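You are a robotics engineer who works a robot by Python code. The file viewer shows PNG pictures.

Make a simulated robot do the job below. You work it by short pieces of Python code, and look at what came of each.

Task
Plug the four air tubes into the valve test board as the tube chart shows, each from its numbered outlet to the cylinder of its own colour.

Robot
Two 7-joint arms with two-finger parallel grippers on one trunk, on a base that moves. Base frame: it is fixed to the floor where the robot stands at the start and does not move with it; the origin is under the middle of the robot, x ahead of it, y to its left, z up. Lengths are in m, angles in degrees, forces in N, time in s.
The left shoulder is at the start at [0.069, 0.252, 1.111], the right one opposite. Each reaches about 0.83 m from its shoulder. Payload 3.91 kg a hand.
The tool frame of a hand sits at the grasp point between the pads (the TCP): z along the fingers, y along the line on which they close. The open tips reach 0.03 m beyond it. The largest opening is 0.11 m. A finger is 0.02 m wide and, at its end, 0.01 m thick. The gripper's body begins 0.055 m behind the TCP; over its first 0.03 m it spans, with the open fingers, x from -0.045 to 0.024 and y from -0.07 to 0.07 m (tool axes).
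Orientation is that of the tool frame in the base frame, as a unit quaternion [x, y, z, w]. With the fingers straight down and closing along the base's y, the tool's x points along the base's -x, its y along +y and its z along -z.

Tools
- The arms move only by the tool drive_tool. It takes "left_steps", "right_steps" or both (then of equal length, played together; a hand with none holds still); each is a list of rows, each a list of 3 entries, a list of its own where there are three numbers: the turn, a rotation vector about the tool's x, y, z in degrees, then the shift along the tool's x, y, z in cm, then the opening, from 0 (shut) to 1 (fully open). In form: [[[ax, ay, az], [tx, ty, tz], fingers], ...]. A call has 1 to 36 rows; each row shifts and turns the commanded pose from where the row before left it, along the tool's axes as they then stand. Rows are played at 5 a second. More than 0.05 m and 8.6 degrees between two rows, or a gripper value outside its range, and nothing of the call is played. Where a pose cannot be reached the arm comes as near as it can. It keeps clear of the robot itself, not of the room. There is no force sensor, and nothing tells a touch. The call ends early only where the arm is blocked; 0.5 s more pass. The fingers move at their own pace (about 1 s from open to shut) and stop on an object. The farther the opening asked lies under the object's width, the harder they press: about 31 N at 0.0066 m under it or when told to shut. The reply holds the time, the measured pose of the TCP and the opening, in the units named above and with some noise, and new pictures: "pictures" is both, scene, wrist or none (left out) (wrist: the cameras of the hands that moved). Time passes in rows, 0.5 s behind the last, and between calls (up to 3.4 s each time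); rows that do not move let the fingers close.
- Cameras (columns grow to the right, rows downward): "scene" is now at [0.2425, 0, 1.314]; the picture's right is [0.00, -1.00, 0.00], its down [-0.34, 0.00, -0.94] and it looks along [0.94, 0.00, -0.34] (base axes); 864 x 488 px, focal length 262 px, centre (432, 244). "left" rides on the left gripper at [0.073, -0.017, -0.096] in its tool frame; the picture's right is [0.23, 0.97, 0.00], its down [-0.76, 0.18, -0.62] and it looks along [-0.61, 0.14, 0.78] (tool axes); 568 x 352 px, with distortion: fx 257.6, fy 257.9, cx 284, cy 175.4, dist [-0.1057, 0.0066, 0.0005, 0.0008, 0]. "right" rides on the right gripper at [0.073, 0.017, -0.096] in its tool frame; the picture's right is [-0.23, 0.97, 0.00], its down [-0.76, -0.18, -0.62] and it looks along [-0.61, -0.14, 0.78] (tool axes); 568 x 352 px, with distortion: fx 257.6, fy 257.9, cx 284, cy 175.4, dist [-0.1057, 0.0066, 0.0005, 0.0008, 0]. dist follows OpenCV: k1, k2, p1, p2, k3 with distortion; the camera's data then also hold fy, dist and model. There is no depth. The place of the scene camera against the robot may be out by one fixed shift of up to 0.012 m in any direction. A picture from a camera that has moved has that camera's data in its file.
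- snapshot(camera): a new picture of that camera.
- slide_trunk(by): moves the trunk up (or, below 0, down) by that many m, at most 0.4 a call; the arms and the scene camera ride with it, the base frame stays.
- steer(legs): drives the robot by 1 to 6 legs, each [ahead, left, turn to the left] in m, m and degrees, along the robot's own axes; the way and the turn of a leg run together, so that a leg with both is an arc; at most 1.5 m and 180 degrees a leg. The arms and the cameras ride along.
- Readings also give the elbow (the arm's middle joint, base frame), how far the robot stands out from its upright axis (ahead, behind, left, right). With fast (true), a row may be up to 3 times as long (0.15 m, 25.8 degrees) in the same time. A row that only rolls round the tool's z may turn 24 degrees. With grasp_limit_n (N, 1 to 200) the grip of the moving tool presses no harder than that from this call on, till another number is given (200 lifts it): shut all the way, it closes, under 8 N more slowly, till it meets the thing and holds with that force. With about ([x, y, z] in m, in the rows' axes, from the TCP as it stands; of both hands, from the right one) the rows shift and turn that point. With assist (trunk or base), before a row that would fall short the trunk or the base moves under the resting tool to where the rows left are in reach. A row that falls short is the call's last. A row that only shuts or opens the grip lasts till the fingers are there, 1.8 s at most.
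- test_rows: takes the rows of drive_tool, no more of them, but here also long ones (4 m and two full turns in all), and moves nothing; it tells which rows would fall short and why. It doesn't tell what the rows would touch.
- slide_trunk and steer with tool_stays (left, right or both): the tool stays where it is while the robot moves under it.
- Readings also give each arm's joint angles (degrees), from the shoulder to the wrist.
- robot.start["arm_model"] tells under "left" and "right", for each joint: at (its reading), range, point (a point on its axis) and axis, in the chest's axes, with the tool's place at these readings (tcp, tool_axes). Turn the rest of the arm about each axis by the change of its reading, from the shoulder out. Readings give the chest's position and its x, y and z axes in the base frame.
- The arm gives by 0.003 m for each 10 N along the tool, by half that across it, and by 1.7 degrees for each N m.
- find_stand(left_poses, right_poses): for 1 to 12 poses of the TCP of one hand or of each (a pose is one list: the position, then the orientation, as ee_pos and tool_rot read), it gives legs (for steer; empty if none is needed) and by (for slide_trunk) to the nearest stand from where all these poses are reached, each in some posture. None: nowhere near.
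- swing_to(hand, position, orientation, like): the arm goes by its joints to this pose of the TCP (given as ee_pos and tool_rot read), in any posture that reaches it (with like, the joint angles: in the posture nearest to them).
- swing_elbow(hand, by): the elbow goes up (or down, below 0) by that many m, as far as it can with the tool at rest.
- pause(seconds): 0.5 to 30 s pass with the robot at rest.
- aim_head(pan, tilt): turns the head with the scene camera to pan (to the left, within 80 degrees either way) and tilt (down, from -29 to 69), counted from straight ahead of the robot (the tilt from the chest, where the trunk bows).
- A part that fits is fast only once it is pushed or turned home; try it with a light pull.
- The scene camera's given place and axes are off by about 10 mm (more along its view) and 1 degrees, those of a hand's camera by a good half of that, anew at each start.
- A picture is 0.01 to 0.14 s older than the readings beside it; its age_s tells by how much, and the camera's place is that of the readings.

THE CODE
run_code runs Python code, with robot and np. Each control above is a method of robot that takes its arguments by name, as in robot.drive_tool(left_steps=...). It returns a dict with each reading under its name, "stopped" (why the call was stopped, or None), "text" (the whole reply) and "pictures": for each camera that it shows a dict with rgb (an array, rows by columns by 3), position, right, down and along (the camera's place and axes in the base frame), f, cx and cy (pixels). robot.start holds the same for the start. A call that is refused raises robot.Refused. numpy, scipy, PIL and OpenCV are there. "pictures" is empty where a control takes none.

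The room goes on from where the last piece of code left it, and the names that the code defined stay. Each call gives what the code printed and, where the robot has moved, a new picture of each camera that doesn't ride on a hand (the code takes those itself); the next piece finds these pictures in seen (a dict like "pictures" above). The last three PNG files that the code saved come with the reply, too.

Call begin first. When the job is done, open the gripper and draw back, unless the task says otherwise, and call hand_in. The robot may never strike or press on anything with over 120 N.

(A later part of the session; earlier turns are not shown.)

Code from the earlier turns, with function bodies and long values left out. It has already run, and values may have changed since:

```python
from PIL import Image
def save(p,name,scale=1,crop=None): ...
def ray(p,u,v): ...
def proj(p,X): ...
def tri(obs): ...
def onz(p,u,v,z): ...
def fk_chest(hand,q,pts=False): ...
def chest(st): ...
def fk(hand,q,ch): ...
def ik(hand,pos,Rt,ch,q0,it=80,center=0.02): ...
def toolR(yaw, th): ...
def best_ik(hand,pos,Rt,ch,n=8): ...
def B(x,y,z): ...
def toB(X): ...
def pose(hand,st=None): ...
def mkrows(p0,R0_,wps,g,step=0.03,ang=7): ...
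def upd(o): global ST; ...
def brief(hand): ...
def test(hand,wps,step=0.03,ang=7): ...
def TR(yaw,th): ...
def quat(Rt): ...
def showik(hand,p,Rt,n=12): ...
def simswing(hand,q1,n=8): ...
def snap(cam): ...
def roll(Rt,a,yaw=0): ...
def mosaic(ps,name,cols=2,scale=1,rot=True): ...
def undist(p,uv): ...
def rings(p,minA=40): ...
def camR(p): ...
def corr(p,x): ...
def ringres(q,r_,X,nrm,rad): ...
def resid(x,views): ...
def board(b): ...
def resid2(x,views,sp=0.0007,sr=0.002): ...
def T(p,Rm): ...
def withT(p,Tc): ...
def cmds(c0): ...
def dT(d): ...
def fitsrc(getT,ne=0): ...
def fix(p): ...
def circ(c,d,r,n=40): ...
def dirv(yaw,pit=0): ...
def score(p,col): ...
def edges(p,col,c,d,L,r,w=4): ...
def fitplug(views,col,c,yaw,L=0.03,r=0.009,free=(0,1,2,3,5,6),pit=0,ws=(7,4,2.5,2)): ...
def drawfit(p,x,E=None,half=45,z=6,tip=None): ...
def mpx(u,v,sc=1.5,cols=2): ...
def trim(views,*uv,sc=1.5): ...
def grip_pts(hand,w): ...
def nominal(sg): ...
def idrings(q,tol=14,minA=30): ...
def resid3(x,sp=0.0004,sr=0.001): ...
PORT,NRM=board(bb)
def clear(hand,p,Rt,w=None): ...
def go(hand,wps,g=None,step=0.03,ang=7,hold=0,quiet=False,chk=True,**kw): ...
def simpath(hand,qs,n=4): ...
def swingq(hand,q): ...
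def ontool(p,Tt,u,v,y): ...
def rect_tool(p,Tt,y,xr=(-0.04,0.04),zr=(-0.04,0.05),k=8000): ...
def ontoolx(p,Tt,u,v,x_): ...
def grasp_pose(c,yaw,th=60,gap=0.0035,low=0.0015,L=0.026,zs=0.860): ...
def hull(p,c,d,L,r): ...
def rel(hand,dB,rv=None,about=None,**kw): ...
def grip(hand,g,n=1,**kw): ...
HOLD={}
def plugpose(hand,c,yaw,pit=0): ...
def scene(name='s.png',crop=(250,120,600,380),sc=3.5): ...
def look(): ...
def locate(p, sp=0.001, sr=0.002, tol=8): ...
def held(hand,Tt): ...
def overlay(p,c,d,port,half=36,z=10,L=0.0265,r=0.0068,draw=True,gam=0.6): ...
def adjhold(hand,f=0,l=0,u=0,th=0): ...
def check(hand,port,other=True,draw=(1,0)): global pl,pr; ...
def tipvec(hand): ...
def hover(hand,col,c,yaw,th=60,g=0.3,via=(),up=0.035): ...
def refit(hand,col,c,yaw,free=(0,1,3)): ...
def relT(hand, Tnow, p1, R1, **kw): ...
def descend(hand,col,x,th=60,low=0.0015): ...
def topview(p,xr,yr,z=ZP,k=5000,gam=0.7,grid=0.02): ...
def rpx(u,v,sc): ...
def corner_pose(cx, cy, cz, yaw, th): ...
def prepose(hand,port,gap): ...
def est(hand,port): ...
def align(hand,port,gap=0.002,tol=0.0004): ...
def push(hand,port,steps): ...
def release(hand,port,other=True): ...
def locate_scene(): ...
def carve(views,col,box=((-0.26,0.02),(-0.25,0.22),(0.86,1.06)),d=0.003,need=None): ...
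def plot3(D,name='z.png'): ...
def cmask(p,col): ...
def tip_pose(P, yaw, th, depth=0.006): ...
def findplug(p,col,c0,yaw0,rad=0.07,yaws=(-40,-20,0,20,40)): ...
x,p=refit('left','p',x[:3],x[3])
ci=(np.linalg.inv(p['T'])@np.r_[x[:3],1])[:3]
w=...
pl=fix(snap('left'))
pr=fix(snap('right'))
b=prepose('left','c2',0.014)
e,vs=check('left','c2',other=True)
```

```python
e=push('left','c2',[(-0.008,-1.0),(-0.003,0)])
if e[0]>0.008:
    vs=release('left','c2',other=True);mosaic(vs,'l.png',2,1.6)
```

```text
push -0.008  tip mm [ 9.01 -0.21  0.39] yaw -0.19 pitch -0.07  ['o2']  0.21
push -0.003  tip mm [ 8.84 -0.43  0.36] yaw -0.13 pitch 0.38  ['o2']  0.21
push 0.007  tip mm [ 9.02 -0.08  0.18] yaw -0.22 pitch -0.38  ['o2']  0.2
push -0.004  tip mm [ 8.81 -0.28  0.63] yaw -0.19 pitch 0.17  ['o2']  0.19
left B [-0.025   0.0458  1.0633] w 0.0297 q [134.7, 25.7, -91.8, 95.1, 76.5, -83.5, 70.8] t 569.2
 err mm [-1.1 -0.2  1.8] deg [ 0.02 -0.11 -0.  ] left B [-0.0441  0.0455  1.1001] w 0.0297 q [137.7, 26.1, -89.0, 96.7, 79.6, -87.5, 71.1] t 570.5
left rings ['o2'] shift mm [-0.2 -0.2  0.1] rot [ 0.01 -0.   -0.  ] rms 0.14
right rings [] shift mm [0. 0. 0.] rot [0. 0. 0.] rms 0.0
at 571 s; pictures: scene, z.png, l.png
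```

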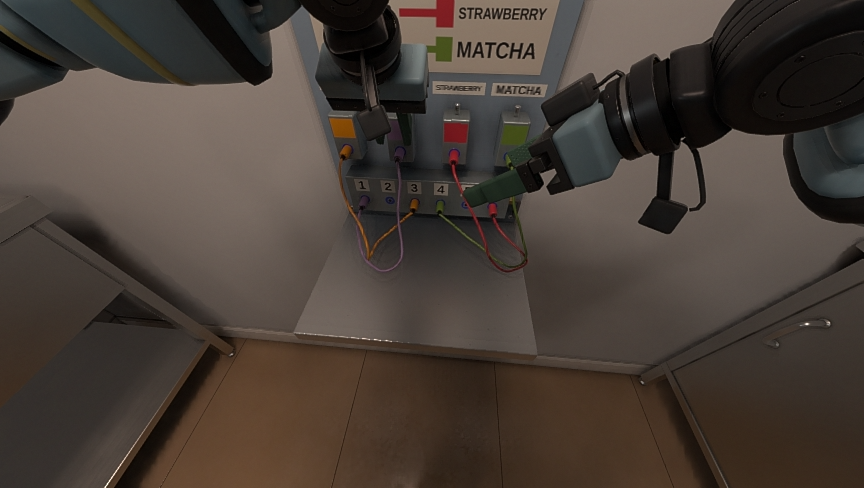

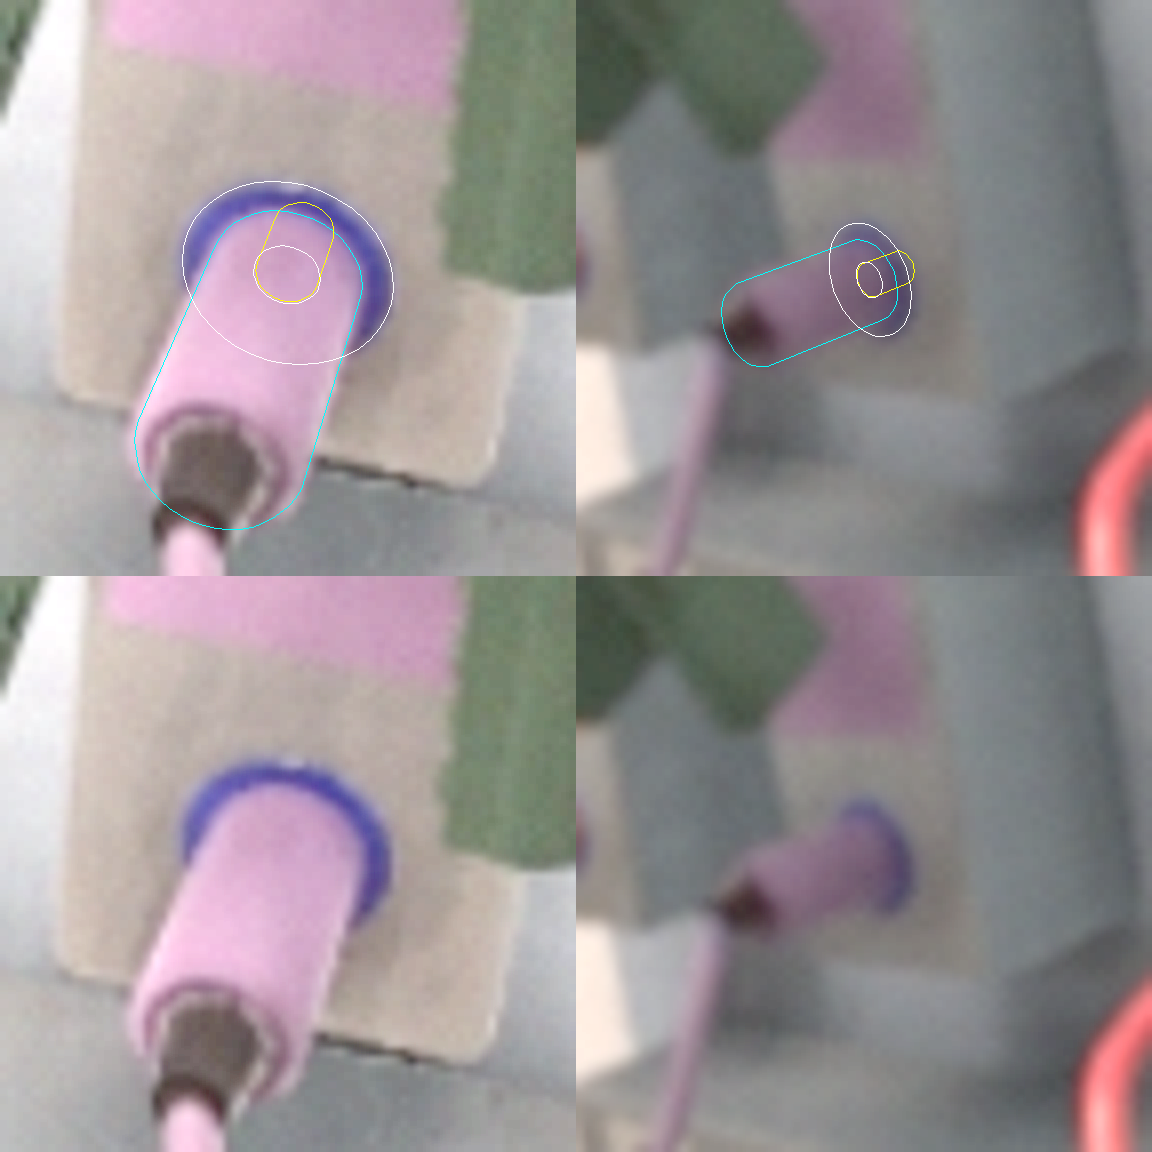

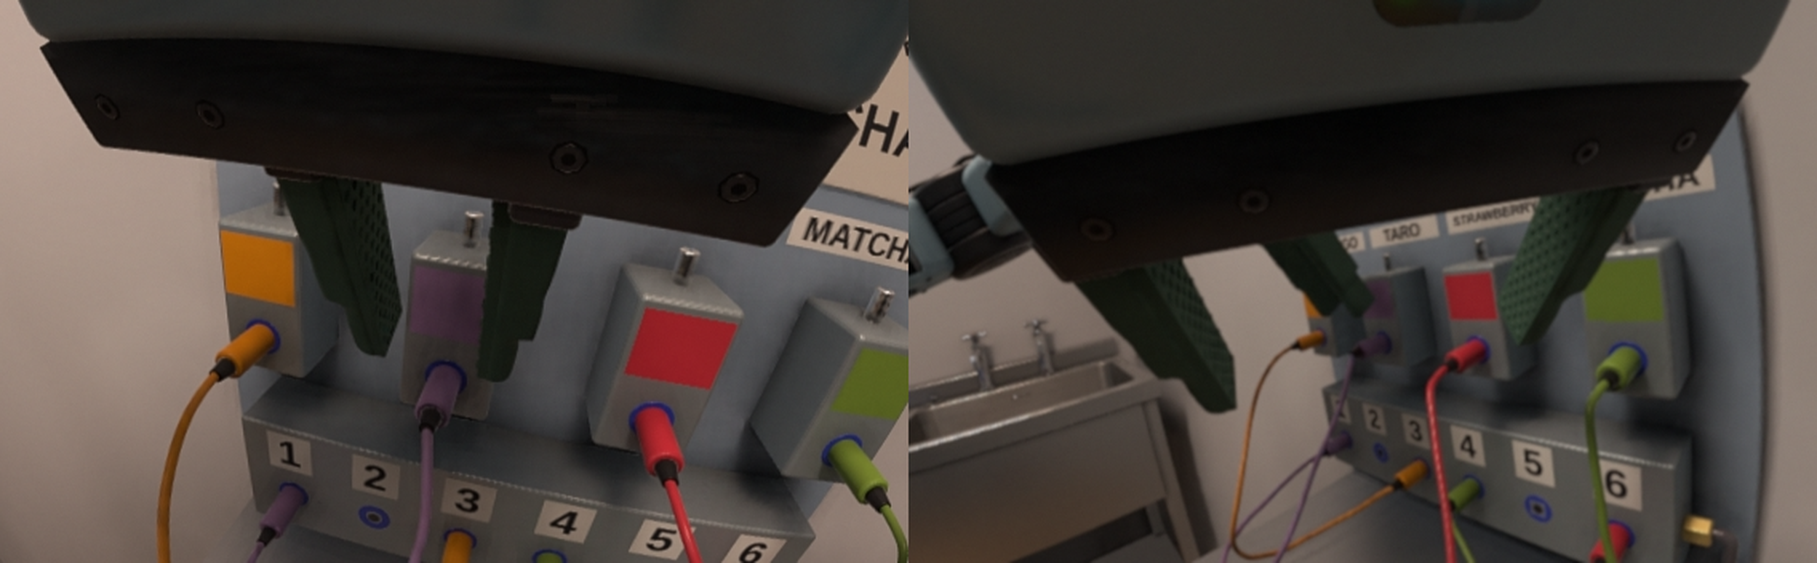

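```python
go('right',[(B(-0.19,-0.17,1.09),TR(58,45))],g=1.0,step=0.025,hold=1)
go('left',[(B(-0.12,0.05,1.115),TR(-5,58))],step=0.02,quiet=True)
go('left',[(B(-0.17,0.12,1.10),TR(-35,50)),(B(-0.16,0.16,1.08),TR(-48,45))],g=1.0,step=0.025,hold=3)
robot.pause(seconds=3)
pl=fix(snap('left'));pr=fix(snap('right'));mosaic([pl,pr],'l.png',2,1.6)
ims=[]
for q,ports in ((pl,['c1','c2','o1','o3']),(pr,['c3','c4','o4','o6'])):
    ims.append(np.hstack([overlay(q,PORT[k]-NRM*0.01325,NRM,k,half=28,z=7) for k in ports]))
Image.fromarray(np.vstack(ims)).save('z.png')
_=scene(sc=3)
```

```text
err mm [0.9 2.4 0.1] deg [ 0.27  0.2  -0.06] right B [-0.1891 -0.1676  1.0901] w 0.1095 q [119.2, 57.1, -67.4, 131.7, 91.5, -63.7, 19.8] t 571.9
 err mm [ 1.3 -3.  -1.3] deg [ 0.4   0.02 -0.02] left B [-0.1587  0.157   1.0787] w 0.1099 q [127.9, 69.3, -78.8, 130.1, 92.6, -59.6, 17.1] t 575.2
at 578 s; pictures: scene, l.png, z.png, s.png
```

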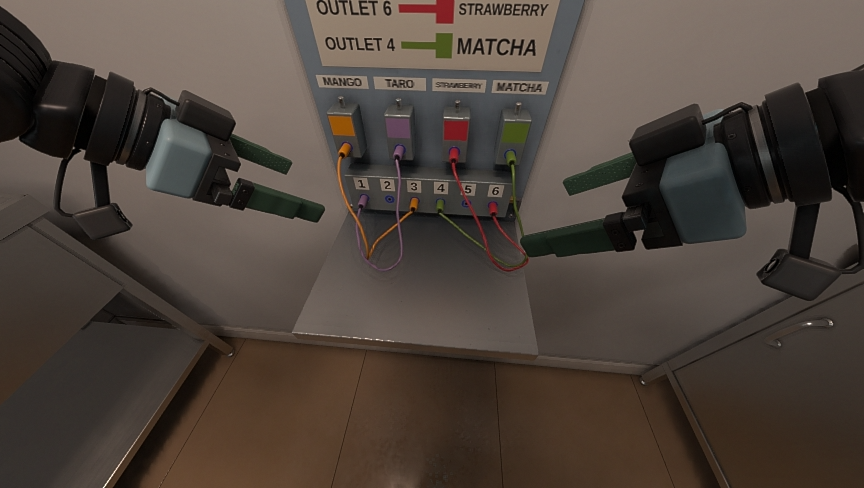

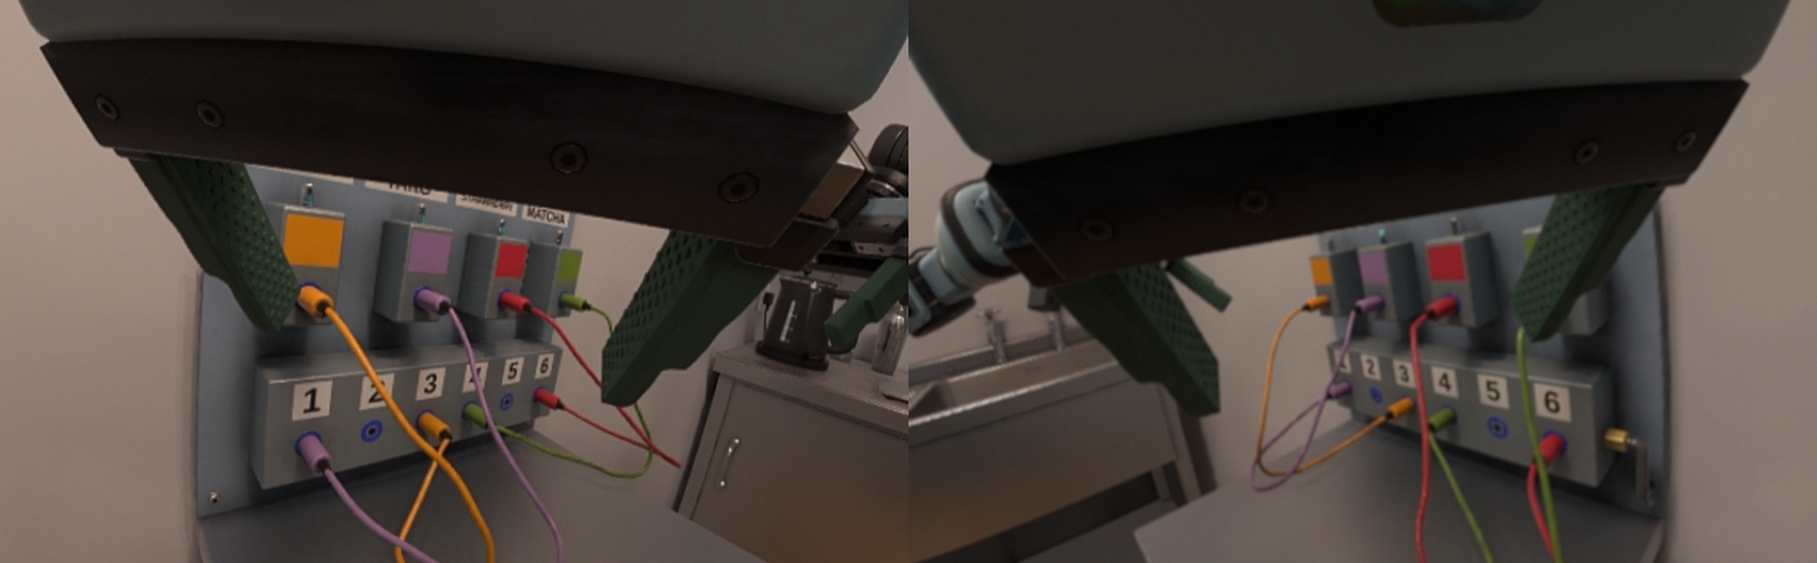

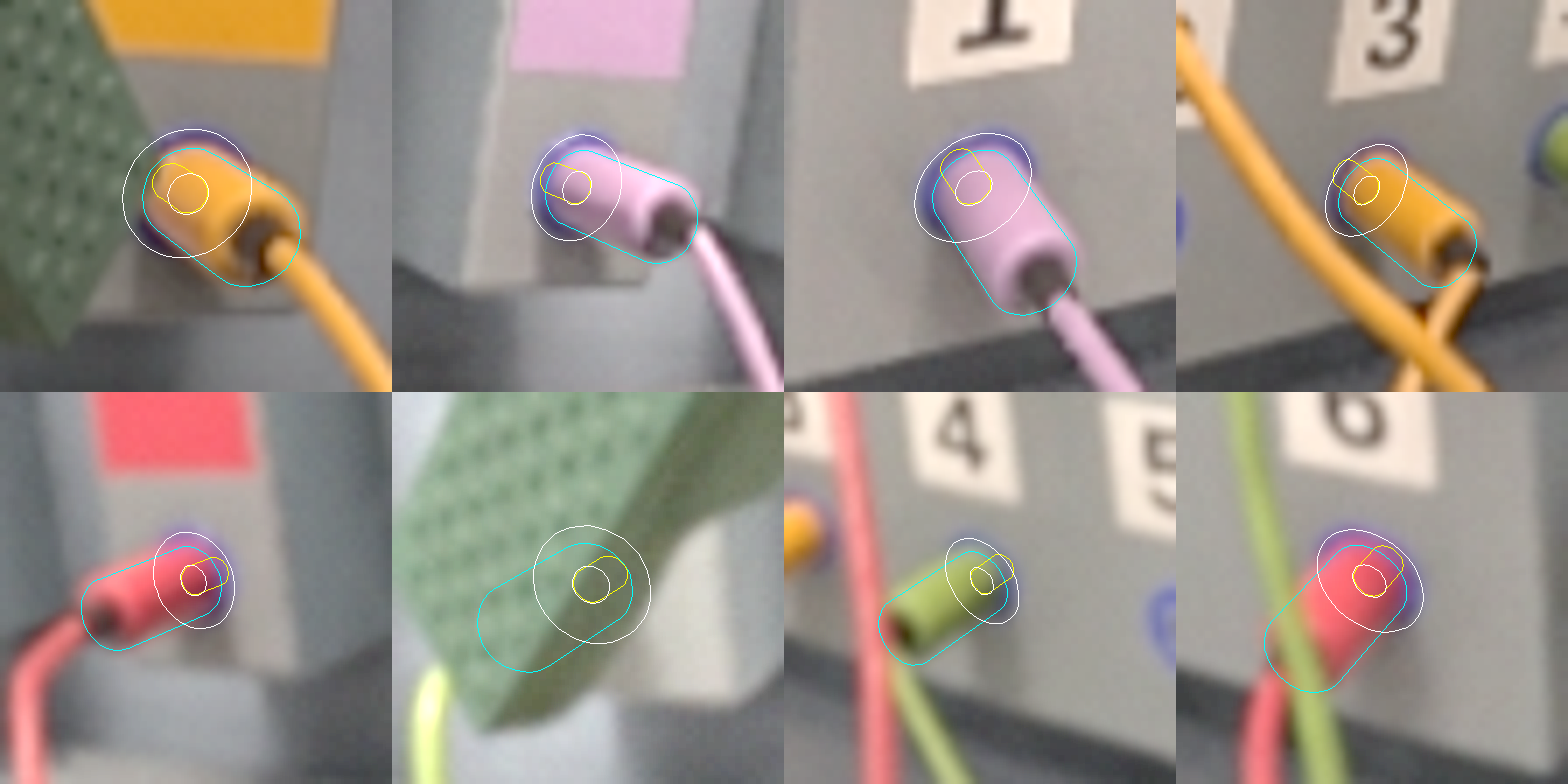

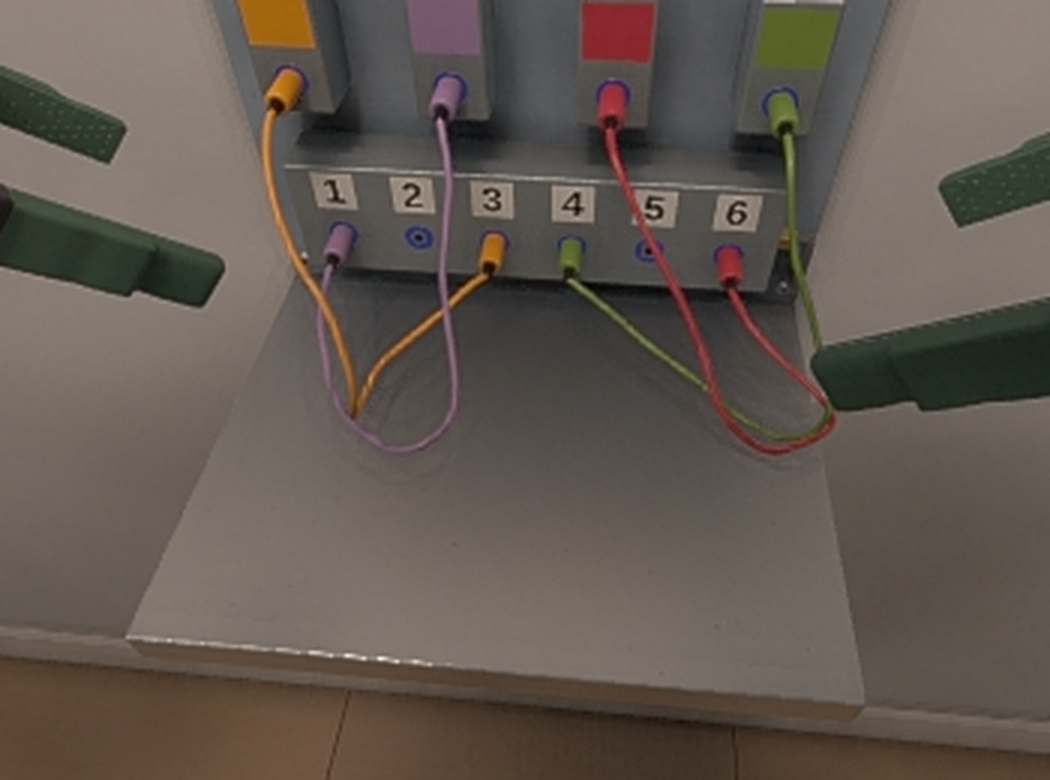

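```python
go('right',[(B(-0.235,-0.24,1.10),TR(58,45))],g=1.0,step=0.025,hold=2)
try:
    go('left',[(B(-0.20,0.215,1.10),TR(-48,45))],g=1.0,step=0.025,hold=2)
except RuntimeError as ex: print(str(ex)[:300])
pl=fix(snap('left'));pr=fix(snap('right'));mosaic([pl,pr],'l.png',2,1.6)
Image.fromarray(np.hstack([overlay(q,PORT['c4']-NRM*0.01325,NRM,'c4',half=24,z=10) for q in (pl,pr)])).save('z.png')
o=robot.aim_head(pan=5,tilt=28)
im=Image.fromarray((255*(o['pictures']['scene']['rgb']/255.)**0.8).astype(np.uint8)).crop((260,0,620,440));im.resize((900,1100),Image.LANCZOS).save('s.png')
```

```text
err mm [ 0.6 -0.  -1.1] deg [-0.03 -0.24  0.01] right B [-0.2344 -0.24    1.0989] w 0.1095 q [120.1, 74.2, -62.9, 137.8, 104.8, -63.8, 9.2] t 579.5
 err mm [ 2.1 -0.5  0.4] deg [ 0.03 -0.15 -0.15] left B [-0.1979  0.2145  1.1004] w 0.1099 q [128.9, 82.0, -73.8, 132.9, 104.1, -62.8, 7.0] t 580.7
at 582 s; pictures: scene, l.png, z.png, s.png
```

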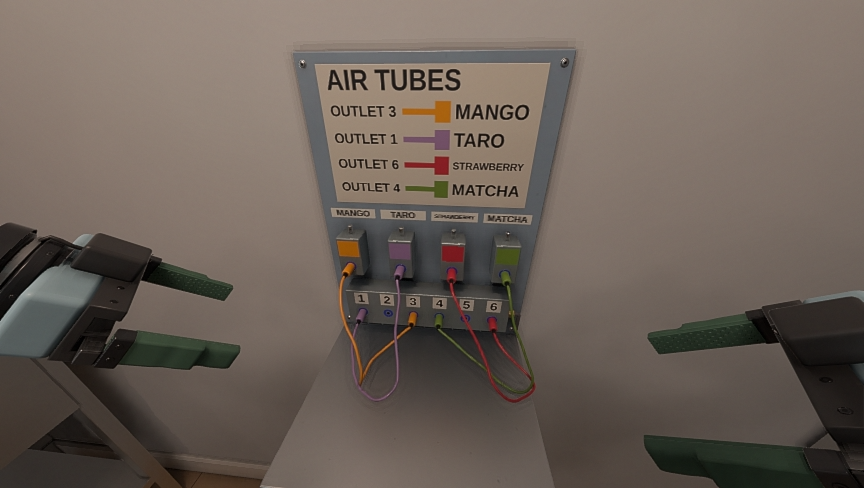

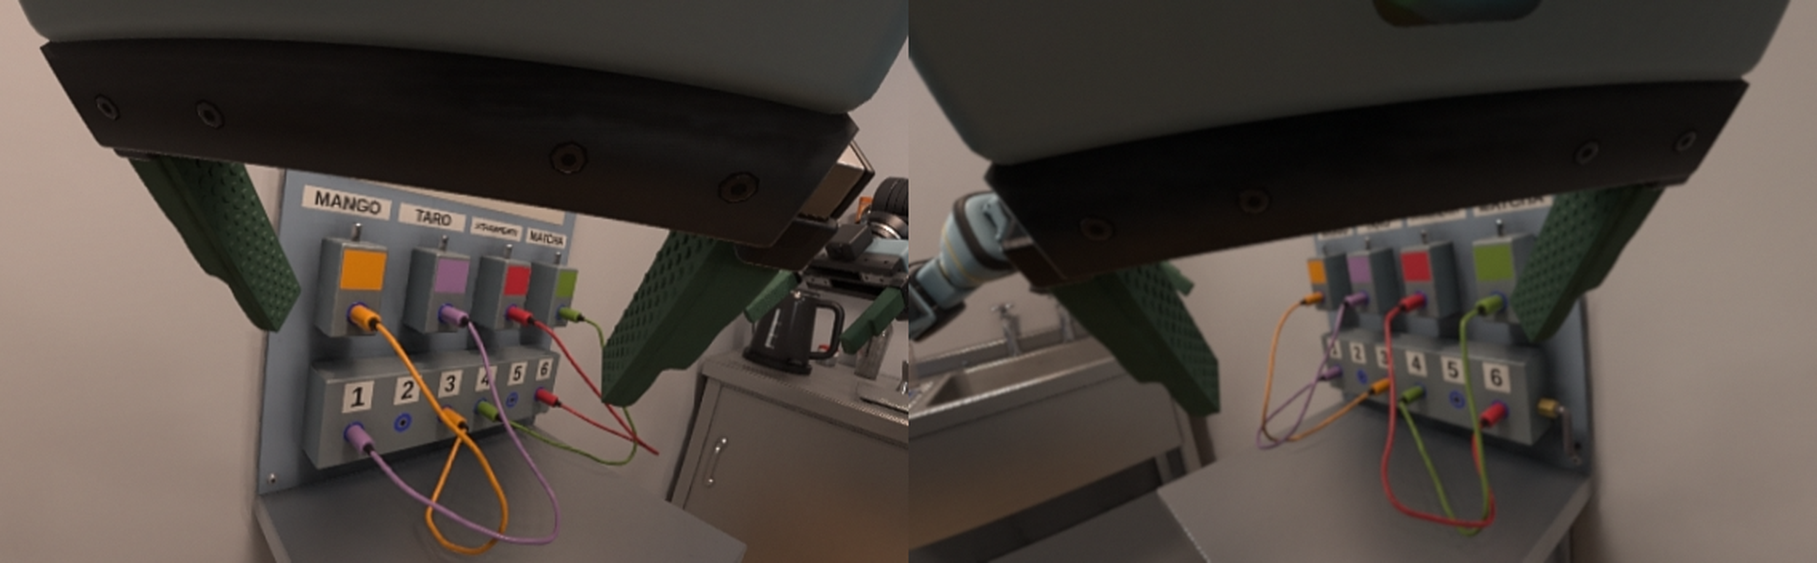

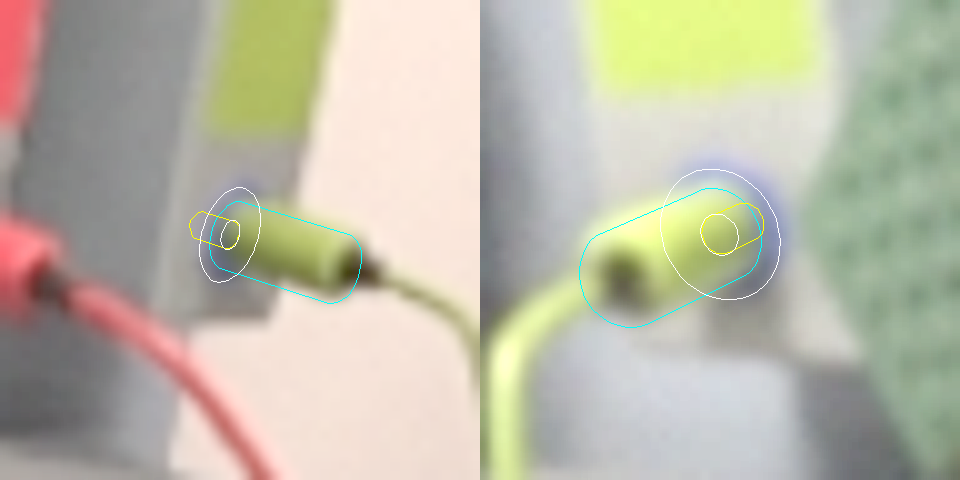

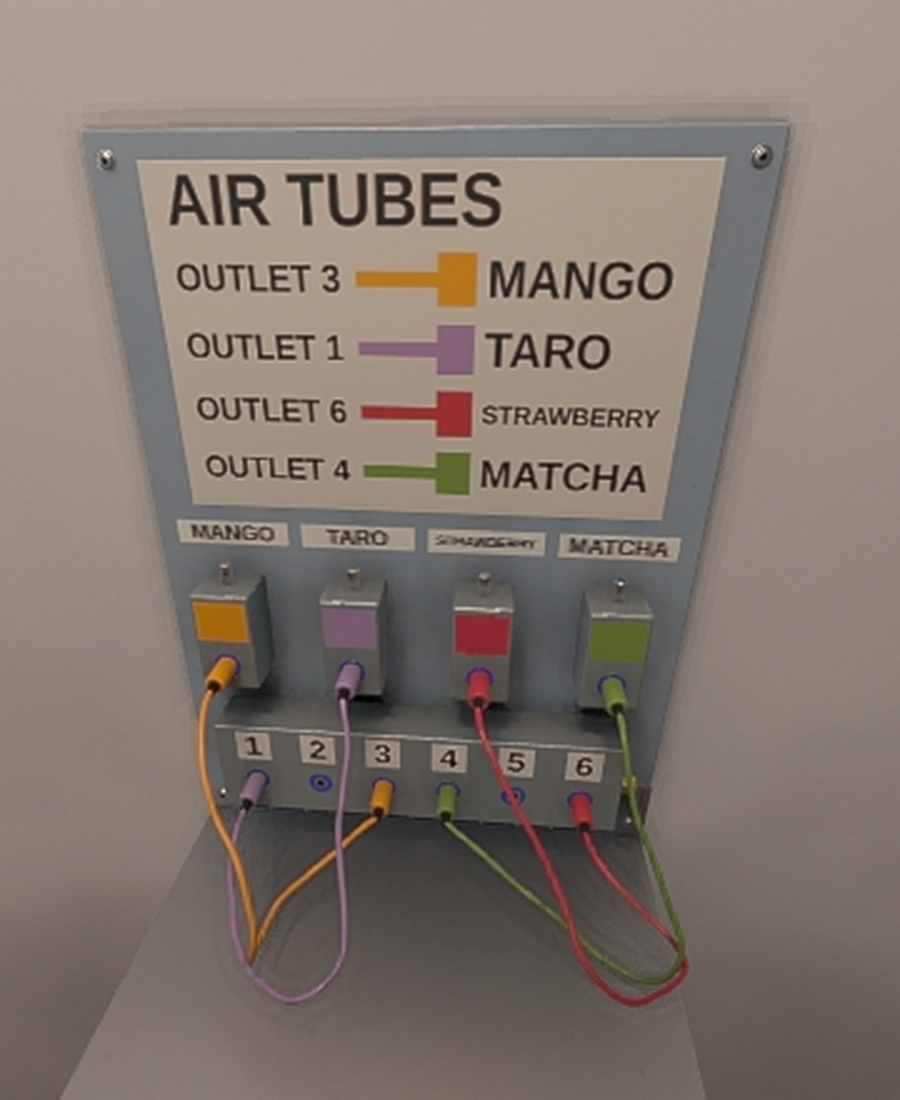

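Request:
hand_in()

```text
Handed in.
```

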